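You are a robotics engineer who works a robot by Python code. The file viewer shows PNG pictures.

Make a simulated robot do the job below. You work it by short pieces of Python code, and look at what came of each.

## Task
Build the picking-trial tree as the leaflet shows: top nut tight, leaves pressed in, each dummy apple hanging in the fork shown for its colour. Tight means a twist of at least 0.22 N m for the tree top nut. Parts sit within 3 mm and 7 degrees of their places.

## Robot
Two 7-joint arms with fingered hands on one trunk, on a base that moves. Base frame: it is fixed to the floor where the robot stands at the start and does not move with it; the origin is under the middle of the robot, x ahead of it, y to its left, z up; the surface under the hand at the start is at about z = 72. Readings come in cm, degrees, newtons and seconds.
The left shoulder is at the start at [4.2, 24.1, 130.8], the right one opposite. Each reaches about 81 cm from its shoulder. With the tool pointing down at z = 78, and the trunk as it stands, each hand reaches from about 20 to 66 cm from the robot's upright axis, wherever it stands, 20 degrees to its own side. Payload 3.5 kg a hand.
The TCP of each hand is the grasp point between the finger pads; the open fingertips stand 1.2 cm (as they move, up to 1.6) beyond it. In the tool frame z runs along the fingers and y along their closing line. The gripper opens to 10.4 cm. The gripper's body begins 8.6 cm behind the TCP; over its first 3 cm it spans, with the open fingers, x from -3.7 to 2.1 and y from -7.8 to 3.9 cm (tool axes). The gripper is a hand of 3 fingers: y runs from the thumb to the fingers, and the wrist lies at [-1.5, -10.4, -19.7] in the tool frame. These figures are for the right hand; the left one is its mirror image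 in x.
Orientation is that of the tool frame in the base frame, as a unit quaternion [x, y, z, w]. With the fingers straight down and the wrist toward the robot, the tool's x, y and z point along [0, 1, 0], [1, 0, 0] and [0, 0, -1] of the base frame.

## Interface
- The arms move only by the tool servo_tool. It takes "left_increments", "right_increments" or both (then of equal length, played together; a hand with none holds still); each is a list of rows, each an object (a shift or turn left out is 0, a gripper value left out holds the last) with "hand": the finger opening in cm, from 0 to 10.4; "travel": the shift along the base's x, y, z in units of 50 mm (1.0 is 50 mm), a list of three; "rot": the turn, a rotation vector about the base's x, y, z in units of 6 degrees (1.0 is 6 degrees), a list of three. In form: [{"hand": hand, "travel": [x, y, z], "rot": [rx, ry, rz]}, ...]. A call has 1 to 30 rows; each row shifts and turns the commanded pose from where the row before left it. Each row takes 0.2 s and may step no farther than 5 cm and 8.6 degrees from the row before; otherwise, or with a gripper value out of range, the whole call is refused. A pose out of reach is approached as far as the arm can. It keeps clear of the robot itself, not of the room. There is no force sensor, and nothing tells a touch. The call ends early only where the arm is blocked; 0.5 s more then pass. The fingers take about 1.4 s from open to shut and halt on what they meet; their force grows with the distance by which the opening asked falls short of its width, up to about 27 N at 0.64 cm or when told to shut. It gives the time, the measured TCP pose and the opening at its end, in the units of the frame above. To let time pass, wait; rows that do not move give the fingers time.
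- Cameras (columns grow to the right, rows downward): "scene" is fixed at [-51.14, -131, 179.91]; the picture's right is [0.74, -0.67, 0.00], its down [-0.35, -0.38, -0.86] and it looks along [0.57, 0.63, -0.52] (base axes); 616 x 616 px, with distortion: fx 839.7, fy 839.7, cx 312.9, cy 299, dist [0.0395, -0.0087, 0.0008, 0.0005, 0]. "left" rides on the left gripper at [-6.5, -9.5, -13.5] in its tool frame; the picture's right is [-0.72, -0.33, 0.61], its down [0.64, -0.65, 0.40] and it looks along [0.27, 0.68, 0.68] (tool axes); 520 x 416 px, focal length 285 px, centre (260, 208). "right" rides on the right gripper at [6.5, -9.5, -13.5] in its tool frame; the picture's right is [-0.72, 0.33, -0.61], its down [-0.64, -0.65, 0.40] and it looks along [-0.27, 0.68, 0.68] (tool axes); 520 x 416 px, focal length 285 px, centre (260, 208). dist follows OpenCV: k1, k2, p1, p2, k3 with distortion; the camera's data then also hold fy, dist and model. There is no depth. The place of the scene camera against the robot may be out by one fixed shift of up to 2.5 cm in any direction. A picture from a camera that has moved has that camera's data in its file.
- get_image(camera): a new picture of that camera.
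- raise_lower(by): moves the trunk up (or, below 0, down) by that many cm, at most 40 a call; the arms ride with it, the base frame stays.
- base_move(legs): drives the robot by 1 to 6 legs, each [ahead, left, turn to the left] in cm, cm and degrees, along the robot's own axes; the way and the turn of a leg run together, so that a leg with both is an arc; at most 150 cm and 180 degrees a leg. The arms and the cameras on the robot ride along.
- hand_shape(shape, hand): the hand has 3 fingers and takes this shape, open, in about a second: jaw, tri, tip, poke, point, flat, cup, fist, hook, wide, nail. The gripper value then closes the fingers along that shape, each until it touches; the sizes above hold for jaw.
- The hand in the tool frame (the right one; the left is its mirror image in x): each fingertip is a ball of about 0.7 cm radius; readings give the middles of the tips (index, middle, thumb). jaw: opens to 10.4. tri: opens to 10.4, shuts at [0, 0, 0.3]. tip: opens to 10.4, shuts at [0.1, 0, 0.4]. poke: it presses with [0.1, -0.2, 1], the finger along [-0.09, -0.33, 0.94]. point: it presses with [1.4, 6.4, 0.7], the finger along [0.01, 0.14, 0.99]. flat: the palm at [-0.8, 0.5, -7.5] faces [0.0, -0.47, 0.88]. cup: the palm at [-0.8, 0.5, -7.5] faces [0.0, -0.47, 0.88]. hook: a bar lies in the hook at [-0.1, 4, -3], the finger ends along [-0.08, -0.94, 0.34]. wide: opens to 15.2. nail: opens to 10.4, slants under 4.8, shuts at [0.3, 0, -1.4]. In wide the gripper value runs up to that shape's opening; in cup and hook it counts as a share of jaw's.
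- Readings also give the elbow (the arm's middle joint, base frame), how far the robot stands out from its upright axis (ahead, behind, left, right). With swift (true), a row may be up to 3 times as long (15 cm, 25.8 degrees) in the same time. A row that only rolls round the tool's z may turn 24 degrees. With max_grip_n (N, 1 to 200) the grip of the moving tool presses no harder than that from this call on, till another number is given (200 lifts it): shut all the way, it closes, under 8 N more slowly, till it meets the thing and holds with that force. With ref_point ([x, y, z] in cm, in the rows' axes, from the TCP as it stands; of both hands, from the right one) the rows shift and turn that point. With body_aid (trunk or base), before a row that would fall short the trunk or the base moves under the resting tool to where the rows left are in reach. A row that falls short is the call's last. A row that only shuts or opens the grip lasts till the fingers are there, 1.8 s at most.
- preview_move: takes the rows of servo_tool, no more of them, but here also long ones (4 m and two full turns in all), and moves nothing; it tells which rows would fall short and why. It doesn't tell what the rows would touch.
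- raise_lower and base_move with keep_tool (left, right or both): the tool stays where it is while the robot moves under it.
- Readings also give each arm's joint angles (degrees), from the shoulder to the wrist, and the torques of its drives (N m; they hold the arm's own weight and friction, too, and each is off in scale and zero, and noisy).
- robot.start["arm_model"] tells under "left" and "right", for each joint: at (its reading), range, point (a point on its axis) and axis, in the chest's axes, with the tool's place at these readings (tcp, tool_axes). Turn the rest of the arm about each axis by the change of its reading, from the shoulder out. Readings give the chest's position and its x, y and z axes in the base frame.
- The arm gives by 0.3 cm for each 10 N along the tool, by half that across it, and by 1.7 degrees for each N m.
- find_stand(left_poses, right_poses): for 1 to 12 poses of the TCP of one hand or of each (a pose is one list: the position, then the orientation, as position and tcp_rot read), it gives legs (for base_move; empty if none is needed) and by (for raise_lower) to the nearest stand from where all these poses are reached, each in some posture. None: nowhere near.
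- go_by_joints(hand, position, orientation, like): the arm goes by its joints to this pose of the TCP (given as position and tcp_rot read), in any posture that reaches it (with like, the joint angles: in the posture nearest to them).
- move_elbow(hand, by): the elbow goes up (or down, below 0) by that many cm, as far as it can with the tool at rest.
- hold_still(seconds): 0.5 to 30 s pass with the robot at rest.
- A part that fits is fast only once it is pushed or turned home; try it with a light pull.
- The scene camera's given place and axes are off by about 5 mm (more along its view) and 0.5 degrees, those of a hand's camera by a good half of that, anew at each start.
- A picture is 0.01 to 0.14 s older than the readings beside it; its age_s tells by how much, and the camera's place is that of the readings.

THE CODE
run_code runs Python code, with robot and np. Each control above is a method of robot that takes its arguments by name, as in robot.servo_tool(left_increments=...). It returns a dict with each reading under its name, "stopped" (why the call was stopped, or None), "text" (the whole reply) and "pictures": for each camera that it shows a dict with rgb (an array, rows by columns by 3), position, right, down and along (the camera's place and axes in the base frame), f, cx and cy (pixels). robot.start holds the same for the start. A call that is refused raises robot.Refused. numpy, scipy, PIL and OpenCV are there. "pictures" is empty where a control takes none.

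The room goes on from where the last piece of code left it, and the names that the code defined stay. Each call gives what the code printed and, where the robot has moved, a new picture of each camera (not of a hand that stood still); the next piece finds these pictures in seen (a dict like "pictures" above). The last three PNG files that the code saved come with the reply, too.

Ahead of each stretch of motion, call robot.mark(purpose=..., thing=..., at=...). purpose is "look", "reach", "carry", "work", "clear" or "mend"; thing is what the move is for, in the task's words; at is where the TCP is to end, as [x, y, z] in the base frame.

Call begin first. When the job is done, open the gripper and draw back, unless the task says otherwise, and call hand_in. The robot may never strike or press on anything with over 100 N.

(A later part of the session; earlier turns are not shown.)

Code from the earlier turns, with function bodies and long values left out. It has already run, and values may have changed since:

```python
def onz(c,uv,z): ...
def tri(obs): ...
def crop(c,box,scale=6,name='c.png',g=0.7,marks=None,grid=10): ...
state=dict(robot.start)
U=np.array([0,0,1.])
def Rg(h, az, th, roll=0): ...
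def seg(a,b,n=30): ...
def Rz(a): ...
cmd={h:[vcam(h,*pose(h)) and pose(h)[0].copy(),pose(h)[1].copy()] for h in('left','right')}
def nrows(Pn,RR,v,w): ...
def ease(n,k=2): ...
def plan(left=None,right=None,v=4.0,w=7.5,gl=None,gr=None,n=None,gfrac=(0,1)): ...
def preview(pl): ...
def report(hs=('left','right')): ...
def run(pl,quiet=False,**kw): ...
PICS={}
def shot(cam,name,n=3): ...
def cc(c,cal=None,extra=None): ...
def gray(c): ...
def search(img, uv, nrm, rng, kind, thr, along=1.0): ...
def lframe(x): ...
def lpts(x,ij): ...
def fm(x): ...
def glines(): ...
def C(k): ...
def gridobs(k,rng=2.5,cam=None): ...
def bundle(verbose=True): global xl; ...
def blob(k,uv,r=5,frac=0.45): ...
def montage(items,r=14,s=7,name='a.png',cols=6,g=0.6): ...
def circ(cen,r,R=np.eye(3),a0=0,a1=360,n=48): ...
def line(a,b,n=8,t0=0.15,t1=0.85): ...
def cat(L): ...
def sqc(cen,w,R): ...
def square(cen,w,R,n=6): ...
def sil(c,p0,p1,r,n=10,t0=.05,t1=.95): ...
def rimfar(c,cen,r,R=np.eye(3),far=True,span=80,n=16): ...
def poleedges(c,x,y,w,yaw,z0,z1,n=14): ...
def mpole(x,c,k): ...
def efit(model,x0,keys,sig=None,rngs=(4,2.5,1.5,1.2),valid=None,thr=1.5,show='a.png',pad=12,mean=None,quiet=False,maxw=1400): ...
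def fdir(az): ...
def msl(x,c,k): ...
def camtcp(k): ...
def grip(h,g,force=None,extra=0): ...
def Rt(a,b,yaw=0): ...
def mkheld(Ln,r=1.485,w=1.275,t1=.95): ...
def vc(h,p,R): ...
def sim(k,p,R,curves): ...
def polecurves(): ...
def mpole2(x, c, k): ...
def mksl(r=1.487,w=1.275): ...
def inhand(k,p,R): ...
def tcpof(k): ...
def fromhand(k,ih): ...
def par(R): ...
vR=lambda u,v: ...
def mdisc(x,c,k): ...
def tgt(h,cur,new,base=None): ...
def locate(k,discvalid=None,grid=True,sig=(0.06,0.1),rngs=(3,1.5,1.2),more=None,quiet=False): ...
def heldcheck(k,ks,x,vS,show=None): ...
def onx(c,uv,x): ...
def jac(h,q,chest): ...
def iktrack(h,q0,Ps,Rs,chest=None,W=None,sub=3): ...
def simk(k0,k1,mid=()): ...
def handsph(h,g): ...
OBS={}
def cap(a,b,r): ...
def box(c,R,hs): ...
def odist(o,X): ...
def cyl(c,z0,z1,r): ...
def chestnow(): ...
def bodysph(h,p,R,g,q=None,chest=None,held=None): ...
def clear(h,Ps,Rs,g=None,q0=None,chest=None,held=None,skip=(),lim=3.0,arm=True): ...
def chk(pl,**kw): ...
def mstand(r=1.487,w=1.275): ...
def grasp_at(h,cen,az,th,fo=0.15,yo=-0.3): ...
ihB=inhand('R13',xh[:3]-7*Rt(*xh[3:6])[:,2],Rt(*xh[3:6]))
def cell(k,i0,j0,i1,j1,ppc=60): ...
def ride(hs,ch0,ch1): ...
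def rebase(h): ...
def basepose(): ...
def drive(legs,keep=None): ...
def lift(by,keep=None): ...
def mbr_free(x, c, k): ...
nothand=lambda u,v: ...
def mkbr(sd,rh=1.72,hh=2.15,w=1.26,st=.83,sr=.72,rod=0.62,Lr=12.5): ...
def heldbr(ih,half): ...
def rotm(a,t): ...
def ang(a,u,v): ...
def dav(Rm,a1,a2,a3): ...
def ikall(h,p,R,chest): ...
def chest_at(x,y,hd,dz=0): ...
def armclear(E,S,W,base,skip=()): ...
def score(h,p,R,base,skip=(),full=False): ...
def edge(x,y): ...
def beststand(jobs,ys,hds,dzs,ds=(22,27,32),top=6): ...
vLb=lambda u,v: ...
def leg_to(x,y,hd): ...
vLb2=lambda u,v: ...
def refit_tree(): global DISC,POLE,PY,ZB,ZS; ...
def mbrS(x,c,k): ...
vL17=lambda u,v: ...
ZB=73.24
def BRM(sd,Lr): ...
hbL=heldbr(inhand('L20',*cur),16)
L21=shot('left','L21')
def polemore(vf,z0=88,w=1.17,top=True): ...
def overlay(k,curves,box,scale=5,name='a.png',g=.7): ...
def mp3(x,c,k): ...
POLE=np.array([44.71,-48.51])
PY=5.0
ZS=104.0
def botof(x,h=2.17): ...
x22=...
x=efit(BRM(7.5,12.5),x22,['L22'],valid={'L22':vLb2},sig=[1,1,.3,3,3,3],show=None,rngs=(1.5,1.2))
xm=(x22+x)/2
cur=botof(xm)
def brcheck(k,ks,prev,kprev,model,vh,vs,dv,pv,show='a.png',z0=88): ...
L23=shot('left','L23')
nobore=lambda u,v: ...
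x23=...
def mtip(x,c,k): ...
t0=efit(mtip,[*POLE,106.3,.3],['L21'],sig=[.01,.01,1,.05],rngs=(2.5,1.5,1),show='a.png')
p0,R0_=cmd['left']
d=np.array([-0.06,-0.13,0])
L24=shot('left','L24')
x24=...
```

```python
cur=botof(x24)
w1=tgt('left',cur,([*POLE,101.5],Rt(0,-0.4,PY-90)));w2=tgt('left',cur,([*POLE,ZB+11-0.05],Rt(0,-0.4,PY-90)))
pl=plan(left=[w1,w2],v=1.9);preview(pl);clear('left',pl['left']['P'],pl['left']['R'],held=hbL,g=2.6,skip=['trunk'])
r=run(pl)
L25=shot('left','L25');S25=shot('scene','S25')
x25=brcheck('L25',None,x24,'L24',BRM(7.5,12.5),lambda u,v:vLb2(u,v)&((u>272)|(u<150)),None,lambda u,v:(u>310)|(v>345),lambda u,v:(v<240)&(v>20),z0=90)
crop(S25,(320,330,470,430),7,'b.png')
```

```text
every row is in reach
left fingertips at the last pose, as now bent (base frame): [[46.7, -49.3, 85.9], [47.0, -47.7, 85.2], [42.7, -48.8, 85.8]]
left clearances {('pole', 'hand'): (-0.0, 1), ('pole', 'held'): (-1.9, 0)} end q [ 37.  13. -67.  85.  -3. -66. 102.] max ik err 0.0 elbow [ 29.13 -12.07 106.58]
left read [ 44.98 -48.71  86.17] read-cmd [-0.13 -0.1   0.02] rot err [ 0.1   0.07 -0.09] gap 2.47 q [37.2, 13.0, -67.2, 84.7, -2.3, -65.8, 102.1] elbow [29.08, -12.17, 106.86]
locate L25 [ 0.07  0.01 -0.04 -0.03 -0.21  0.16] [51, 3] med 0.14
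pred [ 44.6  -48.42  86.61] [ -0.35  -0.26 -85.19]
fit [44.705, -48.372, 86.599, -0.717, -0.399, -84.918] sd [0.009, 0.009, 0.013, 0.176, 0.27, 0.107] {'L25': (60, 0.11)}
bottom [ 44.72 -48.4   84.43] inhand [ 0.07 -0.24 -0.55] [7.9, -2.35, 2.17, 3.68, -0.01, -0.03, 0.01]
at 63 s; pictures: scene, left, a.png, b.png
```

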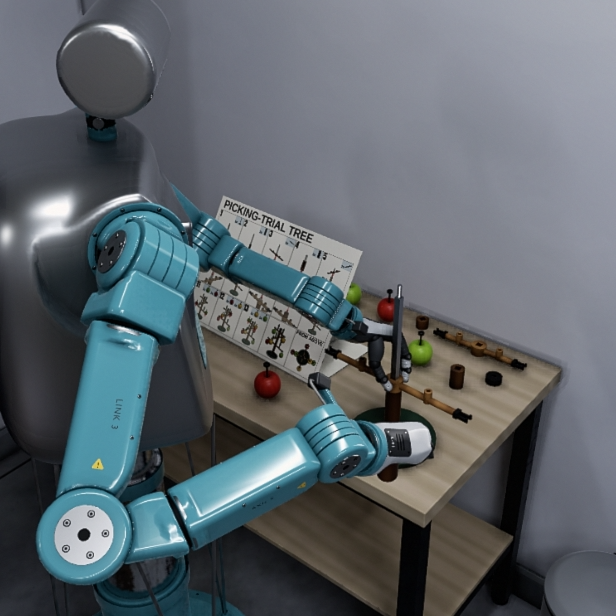

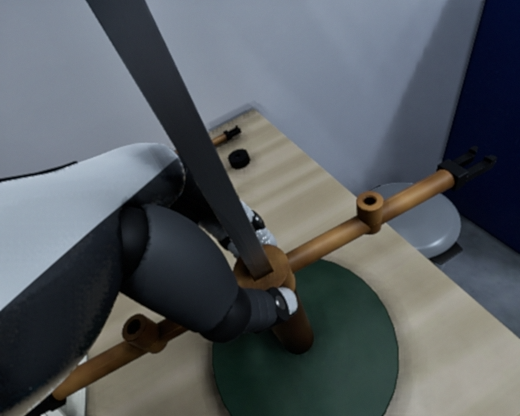

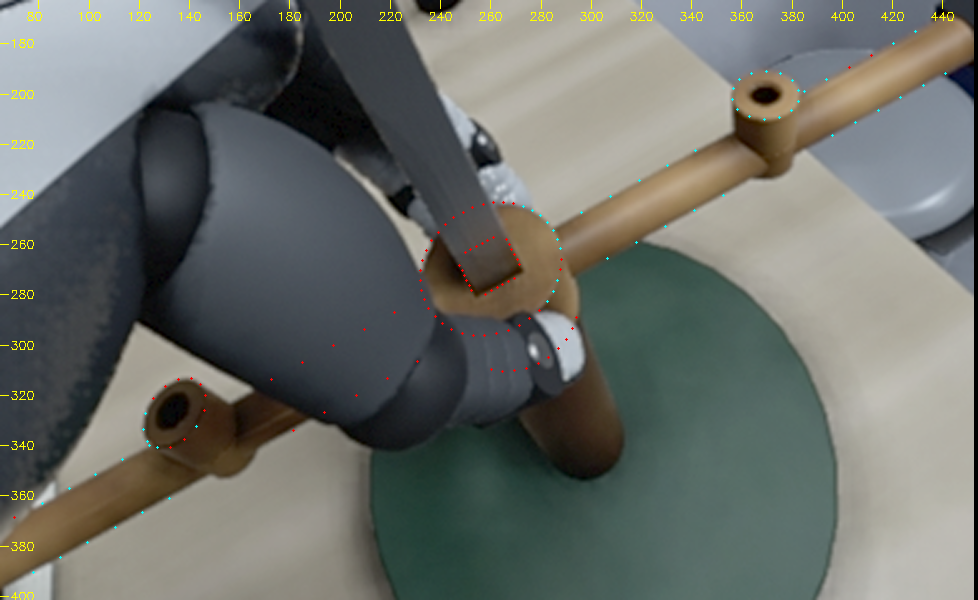

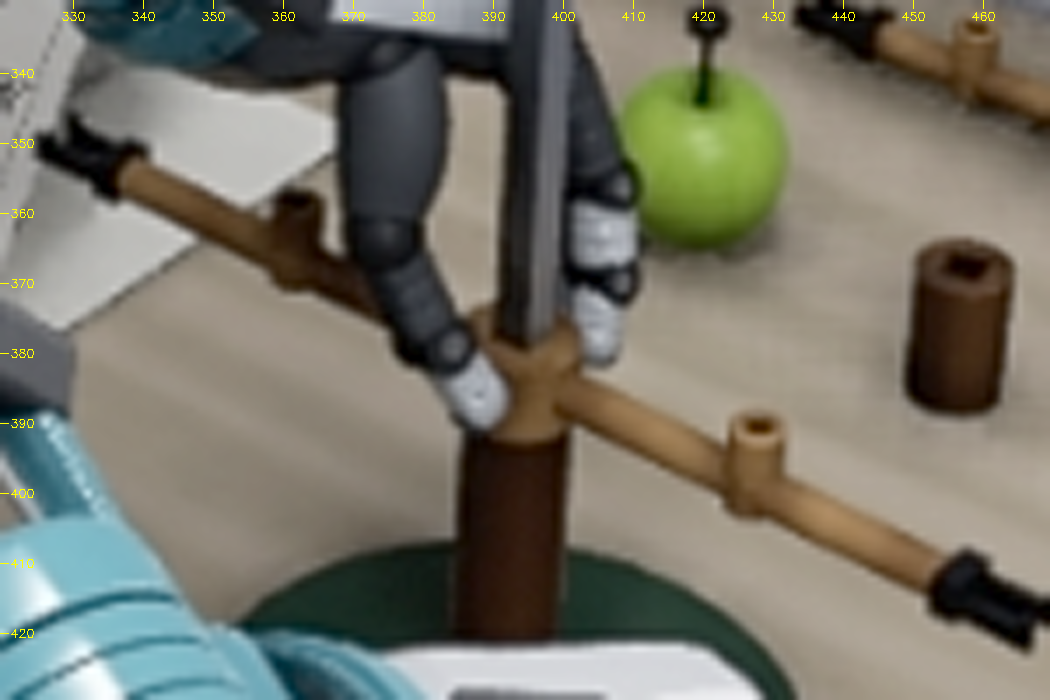

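```python
def addbranch(nm,z,az,half,sd):
    d=fdir(az);c=np.array([*POLE,z]);OBS[nm]=cap(c-d*half,c+d*half,0.9)
    for i,s in enumerate((1,-1)): OBS[nm+'s%d'%i]=cap(c+d*s*sd,c+d*s*sd+U*1.3,.75)
addbranch('t1',85.35,PY+90,15.6,7.5)
def mkpts(k,u,z): return onz(C(k),u,z)
locate('R10',lambda u,v:(u<215)|(v>340),quiet=True)
hS=tri([(C('S4'),blob('S4',(478.3,344),3.5))]*1+[(C('R12'),(423,105))])
s1=onz(C('S4'),(459,333.5),74.95);s2=onz(C('S4'),(499.3,349.7),74.95);hS=onz(C('S4'),blob('S4',(478.3,344),3.5),74.15);print('short',hS,s1,s2,np.linalg.norm(s1-s2)/2,np.degrees(np.arctan2(*(s1-s2)[1::-1])))
print('nut',tri([(C('S4'),(493.7,375.3)),(C('L21'),(285.2,227.8)),(C('L20'),(438.3,223.3))]))
save_obs=dict(OBS);addbranch('t2',94.55,PY,13.2,6.25);OBS['trunk']=cyl(POLE,73,95.6,1.7)
JC=[('right',[67.4,-46,75.2],Rg('right',70,35))];JS=[('right',[80.7,-41.5,73.6],Rg('right',98,30))];JD=[('right',[79.6,-26.1,73.4],Rg('right',70,30))];JN=[('right',[74.3,-50.5,73.1],Rg('right',80,15))]
JI=[('right',[45,-48.6,109],Rg('right',95,30)),('right',[45,-48.6,101],Rg('right',95,30))]
for nm,J in(('C',JC),('S',JS),('D',JD),('all',JS+JD+JC+JN)):
    print(nm);res=beststand(J,range(-80,-29,10),range(0,61,15),(0,-12,-24),ds=(20,24),top=3)
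OBS.clear();OBS.update(save_obs)
```

```text
short [ 80.43 -41.76  74.15] [ 79.6  -36.84  74.95] [ 80.93 -46.81  74.95] 5.029893791619756 97.57633919724752
nut (array([ 74.21, -50.56,  73.4 ]), [array([0.1, 0.3]), array([-0.5, -0.1]), array([0.5, 0. ])])
C
8.5 8.5 16.3 -80 30 -12 [8.]
8.5 8.5 16.3 -80 30 -24 [8.]
8.5 8.5 16.3 -80 45 -12 [8.]
S
30.0 30.0 16.3 -80 45 -24 [30.]
30.0 30.0 16.3 -80 60 -12 [30.]
30.0 30.0 16.3 -80 60 -24 [30.]
D
20.6 20.6 13.5 -60 60 -24 [21.]
19.6 19.6 5.1 -30 60 0 [20.]
18.8 18.8 9.1 -30 60 -24 [19.]
all
8.5 18.3 13.5 -60 60 -12 [30. 18.  8. 17.]
8.5 17.8 12.0 -50 60 0 [30. 16.  8. 17.]
8.5 17.7 14.9 -70 60 -24 [30. 15.  8. 17.]
at 63 s; pictures: none, as the robot has not moved
```

```python
robot.mark(purpose='clear',thing='long branch',at=[45,-45.5,92])
r=grip('left',6.0)
R26=shot('right','R26');S26=shot('scene','S26');L26=shot('left','L26')
p,R=fromhand('R26',ihB);print(p,par(R))
vRb=lambda u,v:(v<281)&~((u>257)&(v<248))
def mksl2(Ln,r=1.487,w=1.275):
    m=mksl(r,w);return lambda x,c,k:m(np.r_[x,Ln],c,k)
xB=efit(mksl2(7),[*p,*par(R)],['R26'],valid={'R26':vRb},sig=[1,1,.3,3,3,10],show='a.png',rngs=(5,3,1.5,1.2))
ihB=inhand('R26',xB[:3],Rt(*xB[3:]));print(ihB[0])
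heldB=np.array([[*(ihB[0]+ihB[1][:,2]*t),1.5] for t in(1.2,3.5,6)])
wB=tgt('right',(xB[:3],Rt(*xB[3:])),([*POLE,107.6],Rz(PY)),base=tcpof('R26'));print(wB[0],np.degrees(np.arctan2(wB[1][1,2],wB[1][0,2])),np.degrees(np.arccos(-wB[1][2,2])))
p0,R0_=cmd['left']
gM,RM=grasp_at('left',[46.86,24.04,73.55],4.9,30,fo=0.05,yo=-0.45)
pl=plan(left=[(p0-R0_[:,2]*7,R0_),([39,-27,99],R0_),([37,3,96],Rg('left',-25,30)),(gM-RM[:,2]*10,RM)],right=[([24,-66,109],None),([36,-56,113.5],wB[1]),wB])
preview(pl);clear('left',pl['left']['P'],pl['left']['R']);clear('right',pl['right']['P'],pl['right']['R'],g=2.2,held=heldB);print(len(pl['left']['rows']))
```

```text
left gap 5.89 tips [[-0.65, 3.67, 0.32], [1.02, 3.81, 0.4], [-0.02, -3.76, 0.37]] stopped None t 65.0
[ 17.34 -71.85  95.81] [np.float64(1.5628627370379484), np.float64(-4.104732218809405), np.float64(-7.93388530982368)]
fit [17.567, -71.596, 95.857, 5.461, -6.64, -9.194] sd [0.073, 0.032, 0.034, 0.251, 0.458, 1.074] {'R26': (71, 0.17)}
[-2.7  -0.23  4.54]
[ 45.07 -48.75 112.87] 71.49075079581448 31.79826385446523
left hand would fall short: row 9, 10, 11, 12, 13, 14, 15, 16, 17 (row 9: joint 4 at its end (1 is at the shoulder); short by 2.3 cm and 4.0 degrees; another posture of the arm reaches the last pose; with body_aid the robot looks for a place from which the rows are in reach)
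left fingertips at the last pose, as now bent (base frame): [[42.1, 27.8, 82.1], [40.7, 27.7, 81.2], [42.3, 20.3, 81.8]]
right fingertips at the last pose, as now bent (base frame): [[46.8, -48.8, 112.8], [46.2, -50.0, 111.9], [43.1, -47.9, 112.7]]
left clearances {('pole', 'hand'): (1.2, 0), ('trunk', 'hand'): (1.7, 0), ('t1', 'hand'): (1.7, 0)} end q [  30.   84. -100.   93.    9.  -55.  172.] max ik err 11.64 elbow [ 24.45  17.4  125.61]
right clearances {('pole', 'held'): (0.6, 24)} end q [ 52.  16. -41. 110.  36. -87.  68.] max ik err 0.26 elbow [ 12.84 -68.85 112.99]
24
at 65 s; pictures: scene, left, a.png
```

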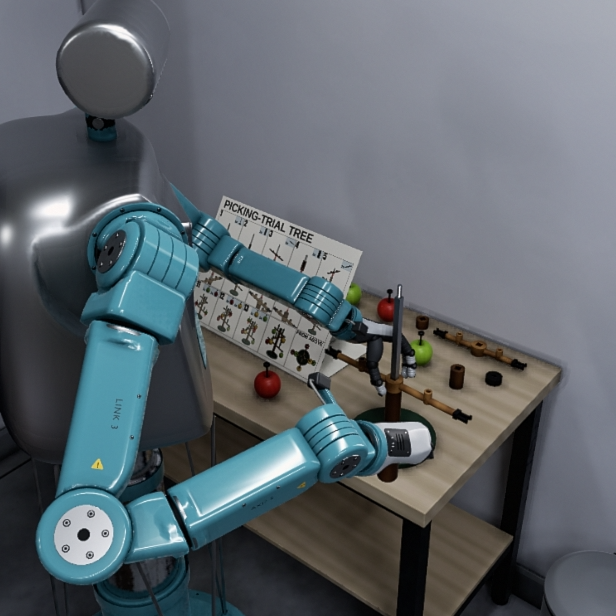

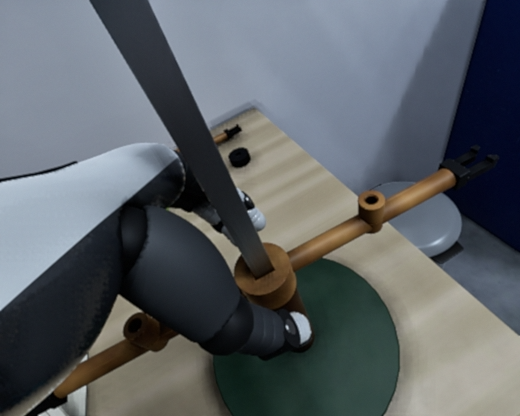

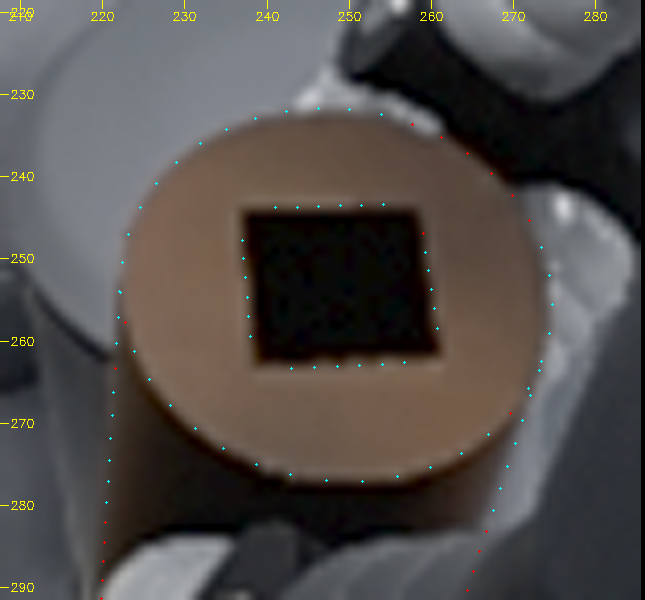

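```python
b=(*basepose(),0)
def table(h,p,R,base,skip=(),step=2):
    o=ikall(h,p,R,chest_at(*base))
    if o is None: print('unreachable');return
    q,mg,E,S,W=o;cl=armclear(E,S,W,base,skip)
    for i in range(0,len(q),step):
        if mg[i]>0 and cl[i]>0: print('  ',q[i].round(0),'mg',mg[i].round(0),'E',E[i].round(0),'cl',cl[i].round(1))
for az in(4.9,-15):
    print(az);table('left',gM,Rg('left',az,30),b)
for az in(-175,-155):
    print('pick',az);res=beststand([('left',gM,Rg('left',az,30))],range(-30,11,10),range(-75,-14,15),(0,-12),ds=(21,25),top=4)
```

```text
4.9
   [-12.  46. -10.  60.  -6. -45. 154.] mg 18.0 E [ 17.  11. 110.] cl 7.9
   [-10.  51. -20.  60.  -3. -46. 162.] mg 10.0 E [ 18.  12. 111.] cl 7.9
   [ -7.  55. -32.  60.   0. -46. 169.] mg 3.0 E [ 20.  13. 112.] cl 7.9
   [  16.   64.  -78.   60.   11.  -44. -169.] mg 3.0 E [ 25.  13. 115.] cl 7.9
   [  27.   64.  -97.   60.   14.  -43. -162.] mg 10.0 E [ 27.  12. 116.] cl 7.9
   [  37.   62. -114.   60.   17.  -42. -154.] mg 18.0 E [ 29.  11. 117.] cl 7.9
   [  46.   60. -131.   60.   20.  -40. -147.] mg 16.0 E [ 30.  10. 117.] cl 7.9
   [  52.   56. -145.   60.   22.  -38. -139.] mg 2.0 E [ 32.   8. 117.] cl 7.9
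   [ 51.  20. 143.  60.  20. -20. -59.] mg 4.0 E [ 34.  -6. 110.] cl 7.9
   [ 48.  17. 135.  60.  15. -18. -44.] mg 12.0 E [ 33.  -7. 109.] cl 7.9
   [ 44.  13. 128.  60.   7. -17. -27.] mg 19.0 E [ 31.  -8. 108.] cl 7.9
   [ 40.  11. 120.  60.  -1. -17. -10.] mg 27.0 E [ 30.  -8. 107.] cl 7.9
   [ 36.   9. 112.  60.  -9. -17.   8.] mg 32.0 E [ 28.  -9. 105.] cl 7.9
   [ 31.   7. 104.  60. -16. -19.  24.] mg 30.0 E [ 26.  -9. 104.] cl 7.9
   [ 26.   6.  95.  60. -22. -20.  39.] mg 29.0 E [ 24.  -8. 103.] cl 7.9
   [ 21.   6.  87.  60. -25. -22.  52.] mg 29.0 E [ 23.  -7. 103.] cl 7.9
   [ 17.   7.  79.  60. -27. -25.  64.] mg 30.0 E [ 21.  -7. 102.] cl 7.9
   [ 12.   8.  71.  60. -28. -27.  74.] mg 31.0 E [ 19.  -5. 102.] cl 7.9
   [  7.  10.  63.  60. -28. -30.  84.] mg 33.0 E [ 18.  -4. 102.] cl 7.9
   [  3.  13.  55.  60. -27. -32.  93.] mg 36.0 E [ 16.  -2. 102.] cl 7.9
   [ -1.  16.  47.  60. -26. -34. 101.] mg 39.0 E [ 15.  -0. 102.] cl 7.9
   [ -4.  19.  39.  60. -24. -37. 109.] mg 42.0 E [ 15.   2. 103.] cl 7.9
   [ -7.  23.  31.  60. -22. -39. 117.] mg 46.0 E [ 14.   3. 104.] cl 7.9
   [-10.  27.  24.  60. -19. -40. 125.] mg 47.0 E [ 14.   5. 105.] cl 7.9
   [-11.  32.  16.  60. -16. -42. 132.] mg 40.0 E [ 14.   7. 106.] cl 7.9
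   [-13.  37.   8.  60. -13. -43. 140.] mg 32.0 E [ 15.   9. 107.] cl 7.9
   [-13.  41.  -1.  60. -10. -44. 147.] mg 25.0 E [ 16.  10. 108.] cl 7.9
-15
   [-19.  48.  -7.  58. -16. -25. 151.] mg 21.0 E [ 15.  13. 111.] cl 7.0
   [-17.  52. -17.  58. -18. -26. 162.] mg 10.0 E [ 16.  13. 112.] cl 7.0
   [-14.  56. -28.  58. 162.  28.  -7.] mg 2.0 E [ 18.  14. 113.] cl 7.0
   [ -9.  60. -41.  58. 162.  29.   3.] mg 2.0 E [ 20.  14. 114.] cl 7.0
   [  -2.   63.  -57.   58.  -18.  -31. -168.] mg 4.0 E [ 21.  14. 115.] cl 7.0
   [   8.   65.  -74.   58.  -17.  -32. -159.] mg 13.0 E [ 23.  14. 116.] cl 7.0
   [  19.   66.  -93.   58.  -16.  -34. -150.] mg 22.0 E [ 25.  13. 116.] cl 7.0
   [  30.   65. -112.   58.  -14.  -35. -141.] mg 31.0 E [ 27.  12. 117.] cl 7.0
   [  39.   62. -129.   58.  -12.  -36. -133.] mg 18.0 E [ 28.  11. 117.] cl 7.0
   [  45.   59. -143.   58.  -10.  -37. -125.] mg 4.0 E [ 30.  10. 117.] cl 7.0
   [ 45.  24. 143.  58.   9. -37. -61.] mg 4.0 E [ 32.  -3. 109.] cl 7.0
   [ 42.  21. 136.  58.  11. -37. -53.] mg 11.0 E [ 31.  -4. 108.] cl 7.0
   [ 38.  18. 128.  58.  13. -36. -44.] mg 19.0 E [ 29.  -5. 107.] cl 7.0
   [ 35.  15. 120.  58.  15. -34. -36.] mg 27.0 E [ 28.  -5. 106.] cl 7.0
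   [ 30.  13. 112.  58.  16. -33. -27.] mg 35.0 E [ 26.  -5. 105.] cl 7.0
   [ 26.  12. 105.  58.  17. -32. -18.] mg 35.0 E [ 25.  -5. 104.] cl 7.0
   [ 21.  11.  97.  58.  18. -30.  -9.] mg 34.0 E [ 23.  -5. 103.] cl 7.0
   [ 16.  11.  89.  58.  18. -28.   1.] mg 34.0 E [ 21.  -4. 102.] cl 7.0
   [ 12.  11.  81.  58.  18. -27.  11.] mg 34.0 E [ 19.  -4. 102.] cl 7.0
   [  7.  12.  73.  58.  17. -25.  22.] mg 35.0 E [ 18.  -2. 102.] cl 7.0
   [  3.  14.  65.  58.  15. -24.  33.] mg 37.0 E [ 16.  -1. 102.] cl 7.0
   [ -1.  16.  57.  58.  13. -23.  45.] mg 39.0 E [ 15.   0. 102.] cl 7.0
   [ -5.  19.  49.  58.   9. -22.  58.] mg 42.0 E [ 14.   2. 103.] cl 7.0
   [ -9.  22.  42.  58.   5. -21.  72.] mg 45.0 E [ 13.   4. 104.] cl 7.0
   [-12.  26.  34.  58.   1. -21.  86.] mg 49.0 E [ 13.   5. 105.] cl 7.0
   [-15.  30.  26.  58.  -3. -21. 100.] mg 51.0 E [ 13.   7. 106.] cl 7.0
   [-17.  34.  19.  58.  -7. -22. 113.] mg 49.0 E [ 13.   9. 107.] cl 7.0
   [-18.  38.  11.  58. -11. -22. 127.] mg 45.0 E [ 13.  10. 108.] cl 7.0
   [-19.  43.   2.  58. -14. -23. 139.] mg 33.0 E [ 14.  12. 109.] cl 7.0
pick -175
21.2 21.2 6.7 -20 -30 -12 [21.]
21.2 21.2 5.2 -10 -45 -12 [21.]
21.2 21.2 5.2 -10 -30 -12 [21.]
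21.2 21.2 5.2 -10 -15 -12 [21.]
pick -155
28.0 28.0 6.7 -20 -30 -12 [28.]
28.0 28.0 6.7 -20 -15 -12 [28.]
28.0 28.0 5.2 -10 -45 -12 [28.]
28.0 28.0 5.2 -10 -30 -12 [28.]
at 65 s; pictures: none, as the robot has not moved
```

```python
pl=plan(left=[(p0-R0_[:,2]*7,R0_),([41,-28,93],R0_),([39,-3,90],Rg('left',-45,30)),(gM-RM[:,2]*10,RM)],right=[([25,-67,108],None),([37,-57,113.5],wB[1]),wB])
r=preview(pl);print({k:v for k,v in r.items() if k not in('pictures','text')})
clear('left',pl['left']['P'],pl['left']['R']);clear('right',pl['right']['P'],pl['right']['R'],g=2.2,held=heldB);print(len(pl['left']['rows']))
o=iktrack('left',state['left_joint angles'],pl['left']['P'],pl['left']['R'],chestnow())
for (q,e),P_ in list(zip(o,pl['left']['P'][1:]))[::2]: print(P_.round(0),q.round(0),round(e,1))
```

```text
every row is in reach
left fingertips at the last pose, as now bent (base frame): [[42.1, 27.8, 82.1], [40.7, 27.7, 81.2], [42.2, 20.3, 81.8]]
right fingertips at the last pose, as now bent (base frame): [[46.9, -48.8, 112.8], [46.2, -50.0, 111.9], [43.1, -47.9, 112.7]]
{'stopped': None, 'every row is in reach': '', 'left fingertips at the last pose, as now bent (base frame)': [[42.1, 27.8, 82.1], [40.7, 27.7, 81.2], [42.2, 20.3, 81.8]], 'right fingertips at the last pose, as now bent (base frame)': [[46.9, -48.8, 112.8], [46.2, -50.0, 111.9], [43.1, -47.9, 112.7]]}
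left clearances {('pole', 'hand'): (1.2, 0), ('trunk', 'hand'): (1.7, 0), ('t1', 'hand'): (1.7, 0)} end q [-43.  64.  -2.  93.   3. -59. 171.] max ik err 8.37 elbow [ 14.33  18.59 119.8 ]
right clearances {('pole', 'held'): (0.6, 22)} end q [ 51.  16. -41. 110.  35. -87.  67.] max ik err 0.0 elbow [ 12.84 -68.66 112.83]
22
[ 45. -48.  87.] [ 38.  14. -67.  88.  -2. -68. 102.] 0.0
[ 45. -45.  93.] [ 38.  21. -64. 103.   3. -77.  99.] 0.0
[ 43. -37.  93.] [ 32.  35. -62. 118.   3. -77. 101.] 0.0
[ 41. -30.  93.] [ 24.  50. -60. 129.   3. -72. 105.] 0.0
[ 40. -22.  93.] [ 13.  63. -57. 136.  -5. -71. 120.] 0.0
[ 39. -14.  92.] [  2.  73. -55. 137. -14. -72. 140.] 0.0
[39. -6. 91.] [ -6.  81. -56. 135. -20. -73. 161.] 0.0
[39.  2. 89.] [-13.  87. -55. 130. -19. -73. 172.] 2.4
[40.  9. 87.] [-22.  89. -48. 121. -13. -70. 172.] 6.8
[40. 17. 85.] [-39.  86. -28. 109.  -4. -64. 172.] 8.4
[42. 23. 83.] [-46.  65.  -1.  96.   1. -59. 171.] 0.0
at 65 s; pictures: scene
```

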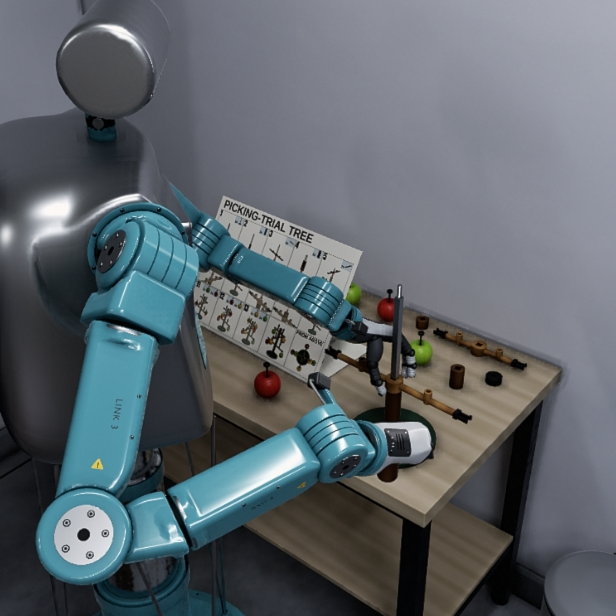

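```python
robot.mark(purpose='carry',thing='second trunk sleeve',at=[45.1,-48.7,91.8])
r=run(pl)
R27=shot('right','R27');S27=shot('scene','S27');L27=shot('left','L27')
crop(R27,(190,210,330,416),4,'a.png');crop(S27,(340,200,480,430),4,'b.png')
```

```text
left read [41.86 24.07 82.1 ] read-cmd [ 0.07  0.01 -0.11] rot err [-0.11 -0.05 -0.06] gap 5.92 q [-39.3, 45.9, 14.1, 92.3, -2.8, -58.3, 147.5] elbow [8.41, 15.61, 114.16]
right read [ 45.17 -48.9  112.92] read-cmd [ 0.1  -0.15  0.05] rot err [0.08 0.15 0.  ] gap 1.94 q [51.6, 15.8, -40.7, 109.1, 35.8, -86.9, 67.2] elbow [12.81, -68.89, 112.96]
at 70 s; pictures: scene, right, left, a.png, b.png
```

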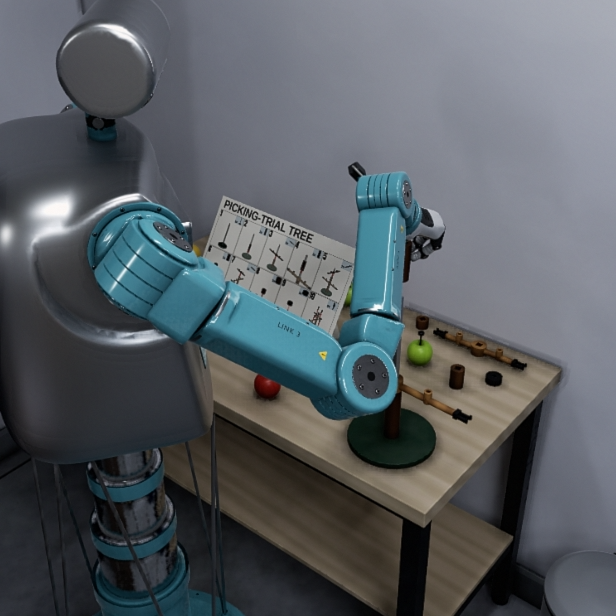

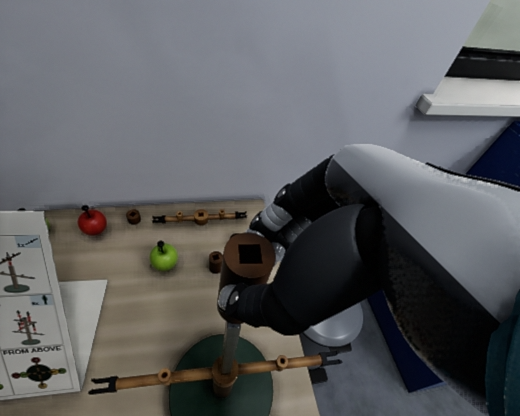

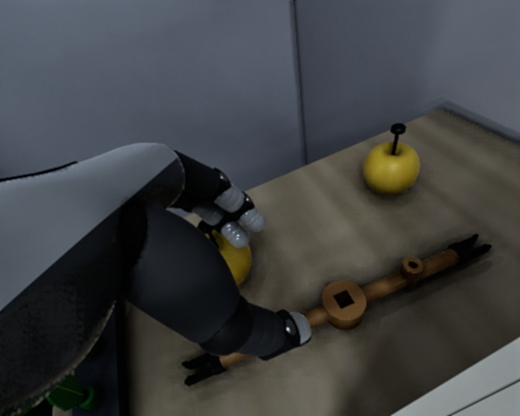

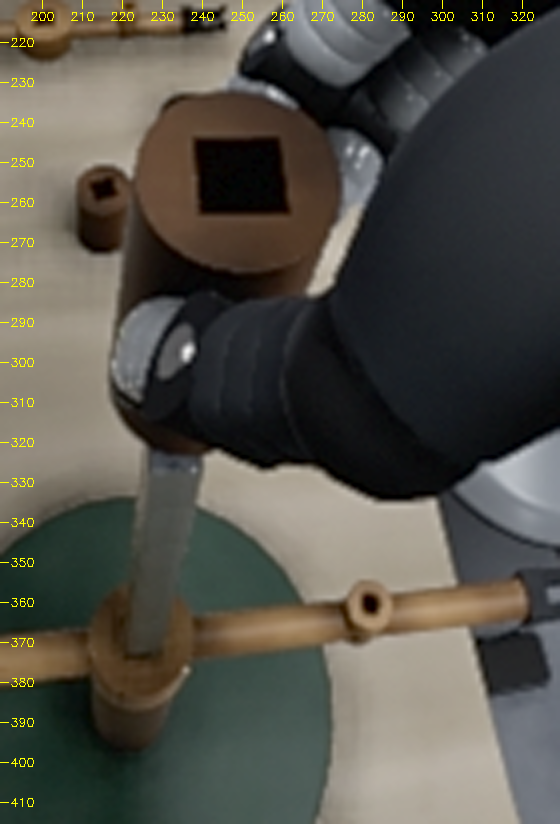

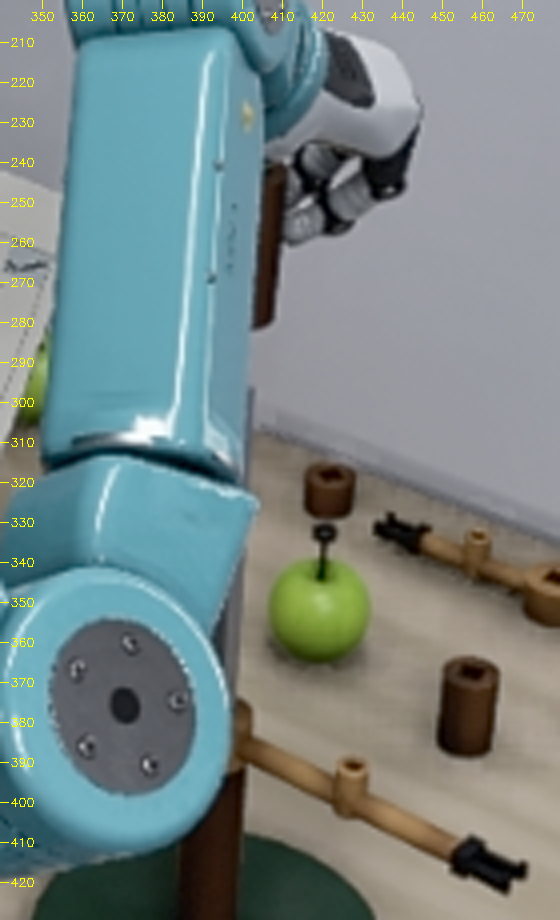

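```python
dvB=lambda u,v:((v>332)&(v<355)&((u<220)|(u>242)))|(v>385)
locate('R27',dvB,more=polemore(lambda u,v:(v>328)&(v<356),top=False),sig=(.08,.15))
vRb2=lambda u,v:vRb(u,v)|((v>311)&(u<236))
p,R=fromhand('R27',ihB);print(p,par(R))
xB=efit(mksl2(7),[*p,*par(R)],['R27','S27'],valid={'R27':vRb2,'S27':lambda u,v:(u>404.5)&(v>262)},sig=[1,1,.3,3,3,10],show='a.png',rngs=(3,1.5,1.2))
xB1=efit(mksl2(7),xB,['R27'],valid={'R27':vRb2},sig=[1,1,.3,3,3,10],show=None,rngs=(1.5,1.2))
overlay('R27',[np.array([q+U*ZS for q in sqc([*POLE,0],1.17,Rz(PY))*2])]+[seg(q+U*87,q+U*ZS) for q in sqc([*POLE,0],1.17,Rz(PY))[1:3]],(205,300,260,385),9,'b.png')
```

```text
locate R27 [ 0.08  0.01  0.06 -0.01 -0.05  0.06] [65, 45, 16] med 0.08
[ 44.73 -48.73 107.65] [np.float64(0.1311492212149518), np.float64(0.13258389664128195), np.float64(5.052543008590037)]
fit [44.683, -48.529, 107.709, 2.158, 0.041, 4.583] sd [0.02, 0.019, 0.025, 0.172, 0.139, 1.044] {'R27': (72, 0.12), 'S27': (13, 0.13)}
fit [44.698, -48.545, 107.667, 2.067, 0.109, 4.577] sd [0.022, 0.018, 0.031, 0.163, 0.143, 1.051] {'R27': (72, 0.12)}
at 70 s; pictures: a.png, b.png
```

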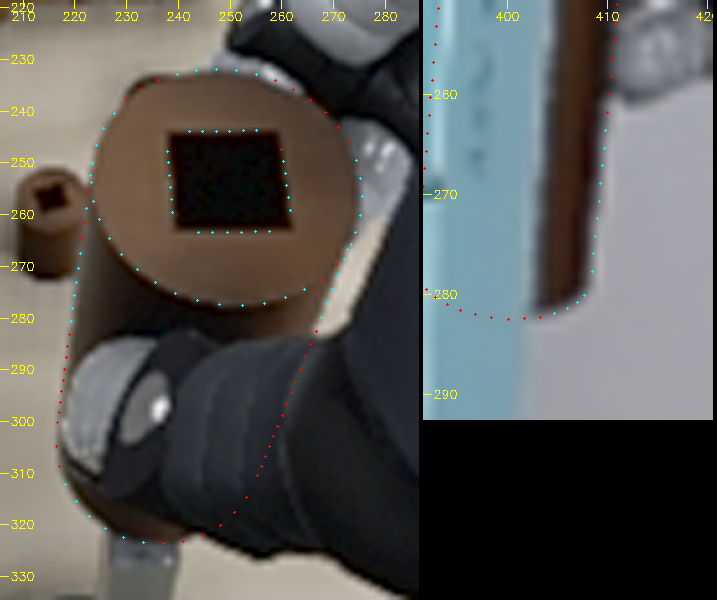

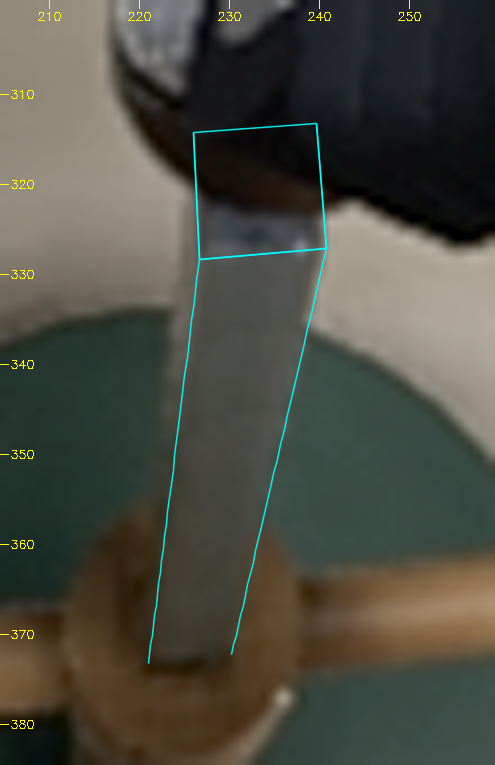

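```python
xm=(xB+xB1)/2;cur=(xm[:3],Rt(*xm[3:]))
r=run(plan(right=[tgt('right',cur,([*POLE,107.0],Rz(PY))),tgt('right',cur,([*POLE,104.4],Rz(PY)))],v=0.9))
def slcheck(k,ks,prev,kprev,Ln,vh,vs,dv,pv,z0=88,show='a.png'):
    locate(k,dv,more=polemore(pv,z0=z0,top=False),sig=(.08,.15))
    p,R=fromhand(k,inhand(kprev,prev[:3],Rt(*prev[3:6])));print('pred',p,np.round(par(R),2))
    x=efit(mksl2(Ln),[*p,*par(R)],[k]+([ks] if ks else []),valid={k:vh,ks:vs},sig=[1,1,.3,3,3,10],show=show,rngs=(3,1.5,1.2))
    print('inhand',inhand(k,x[:3],np.eye(3))[0],state[PICS[k]['cam']+'_joint torques']);return x
R28=shot('right','R28');S28=shot('scene','S28')
x28=slcheck('R28','S28',xm,'R27',7,vRb2,lambda u,v:(u>404)&(v>278),dvB,lambda u,v:(v>328)&(v<352))
overlay('R28',[seg(q+U*87,q+U*ZS) for q in sqc([*POLE,0],1.17,Rz(PY))[0:3]],(195,300,260,385),8,'b.png')
```

```text
right read [ 45.06 -48.85 109.49] read-cmd [-0.03 -0.32 -0.1 ] rot err [ 0.3  -0.16  0.16] gap 1.94 q [48.3, 16.4, -43.2, 108.4, 32.2, -83.1, 65.8] elbow [11.65, -68.88, 111.76]
locate R28 [ 0.08 -0.02 -0.01  0.09  0.06 -0.02] [51, 38, 13] med 0.09
pred [ 44.69 -48.53 104.26] [ 0.2  -0.13  5.07]
fit [44.675, -48.518, 104.301, 0.277, -0.18, 4.321] sd [0.02, 0.017, 0.025, 0.163, 0.133, 1.031] {'R28': (78, 0.12), 'S28': (13, 0.18)}
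inhand [-2.52 -0.36  4.57] [10.32, -0.48, 3.05, 2.19, -0.24, 0.62, 0.05]
at 72 s; pictures: scene, right, a.png, b.png
```

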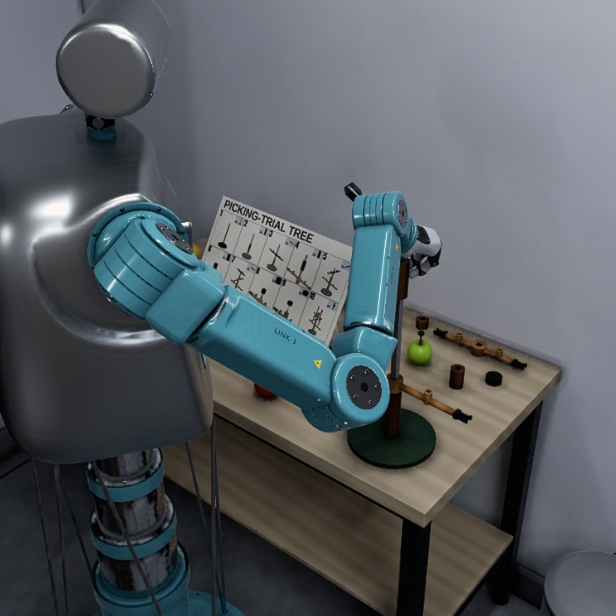

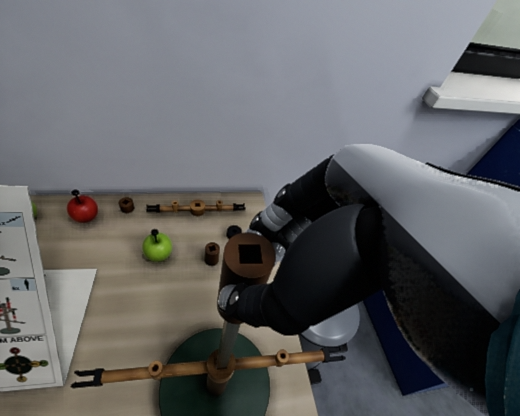

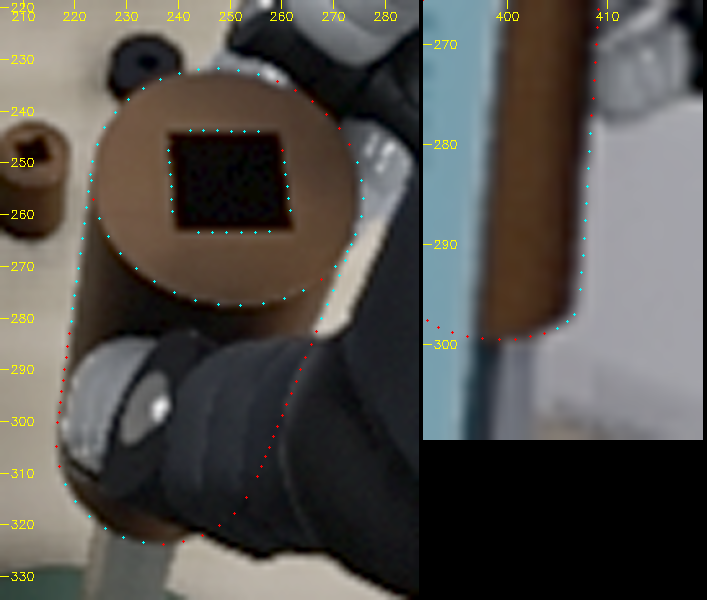

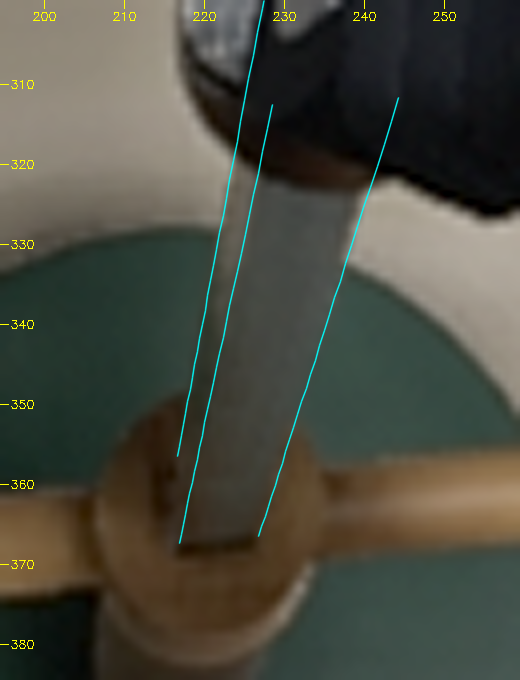

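```python
p0,R0_=cmd['right'];d=np.array([0.02,0.05,0])
r=run(plan(right=[(p0+d+[0,0,-0.15],R0_),(p0+d+[0,0,-1.0],R0_)],v=0.35))
R29=shot('right','R29');S29=shot('scene','S29')
x29=slcheck('R29','S29',x28,'R28',7,vRb2,lambda u,v:(u>404)&(v>283),dvB,lambda u,v:(v>328)&(v<350))
```

```text
right read [ 45.16 -48.53 108.53] read-cmd [ 0.05 -0.05 -0.06] rot err [ 0.3  -0.16  0.16] gap 1.96 q [47.2, 16.5, -43.6, 108.0, 31.3, -81.7, 65.6] elbow [11.45, -68.59, 111.07]
locate R29 [ 0.04 -0.03  0.01  0.09  0.05  0.02] [51, 39, 14] med 0.1
pred [ 44.74 -48.41 103.36] [ 0.27 -0.19  4.37]
fit [44.739, -48.473, 103.358, -0.394, -0.242, 4.488] sd [0.02, 0.02, 0.026, 0.182, 0.136, 1.035] {'R29': (76, 0.12), 'S29': (13, 0.28)}
inhand [-2.57 -0.34  4.53] [9.98, -0.95, 3.02, 2.38, -0.19, 0.59, 0.03]
at 73 s; pictures: scene, right, a.png
```

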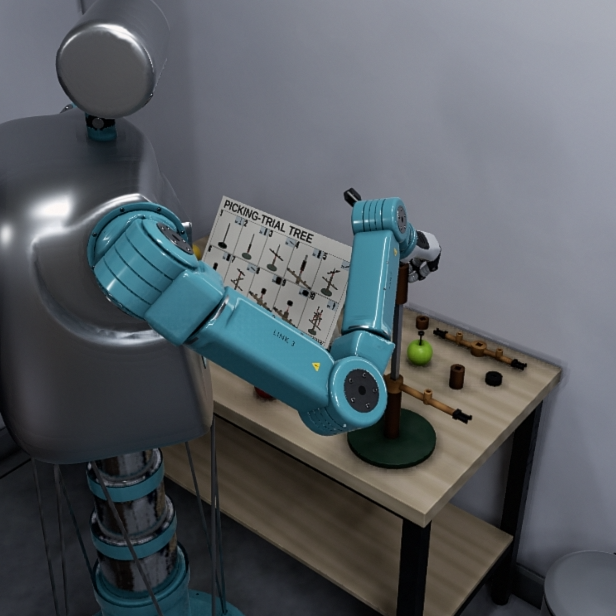

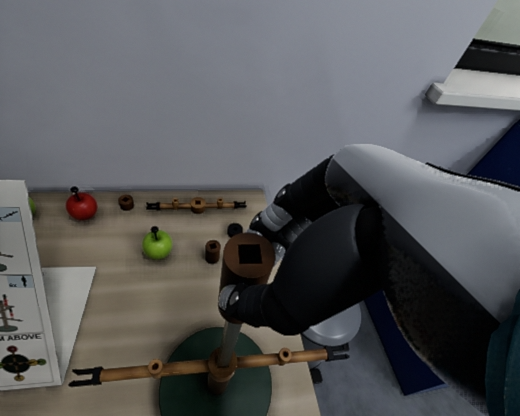

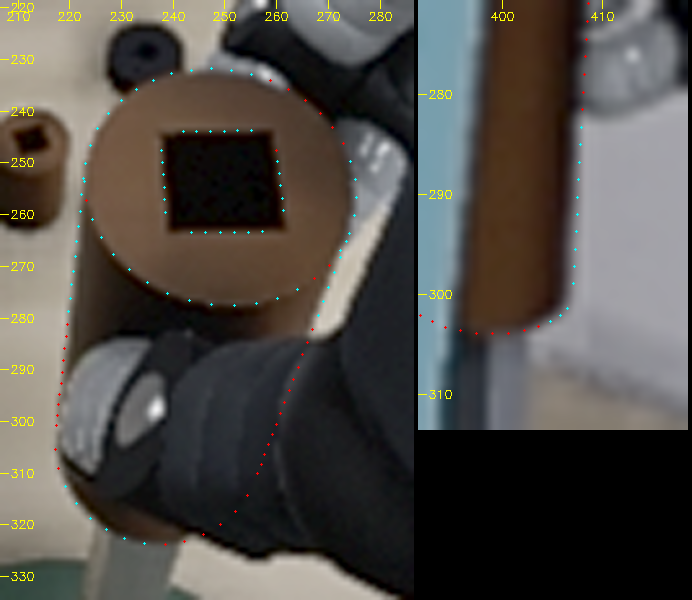

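```python
cur=(x29[:3],Rt(*x29[3:]))
pl=plan(right=[tgt('right',cur,([44.72,-48.48,101],Rz(PY))),tgt('right',cur,([44.72,-48.49,86.35],Rz(PY)))],v=1.9);preview(pl);clear('right',pl['right']['P'],pl['right']['R'],g=2.5)
r=run(pl)
R30=shot('right','R30');S30=shot('scene','S30')
x30=slcheck('R30',None,x29,'R29',7,lambda u,v:(vRb2(u,v)&((u<232)|(u>266)|(v>268))),None,lambda u,v:(v>345)|(u<190),lambda u,v:(v>60)&(v<225),z0=95)
xM=efit(BRM(6.25,10),[46.86,24.04,74.13,0,0,4.9],['L27'],valid={'L27':lambda u,v:u>322},sig=[1,1,.02,.1,.1,2],show='b.png')
print(tcpof('L27')[0]-cmd['left'][0])
```

```text
every row is in reach
right fingertips at the last pose, as now bent (base frame): [[46.9, -48.5, 91.5], [46.2, -49.8, 90.6], [43.1, -47.7, 91.4]]
right clearances {('pole', 'hand'): (-0.0, 11)} end q [ 33.  17. -50.  91.  22. -55.  61.] max ik err 0.0 elbow [  6.05 -66.28 106.45]
right read [ 45.24 -48.61  91.82] read-cmd [ 0.13 -0.08  0.24] rot err [ 0.09 -0.32 -0.15] gap 1.94 q [33.4, 16.8, -49.4, 91.4, 22.5, -54.9, 60.5] elbow [6.09, -66.26, 106.32]
locate R30 [-0.02  0.02 -0.    0.12 -0.15  0.16] [43, 2] med 0.13
pred [ 44.75 -48.38  86.58] [-0.42 -0.14  4.89]
fit [44.782, -48.415, 86.472, -0.342, 0.33, 3.484] sd [0.024, 0.021, 0.049, 0.206, 0.166, 7.66] {'R30': (45, 0.08)}
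inhand [-2.64 -0.29  4.62] [7.11, -1.04, 1.77, 2.2, -0.03, 0.18, -0.1]
fit [46.998, 24.019, 74.131, 0.061, -0.016, 4.942] sd [0.007, 0.008, 0.018, 0.095, 0.095, 0.079] {'L27': (103, 0.16)}
[-0.1   0.09 -0.12]
at 76 s; pictures: scene, right, a.png, b.png
```

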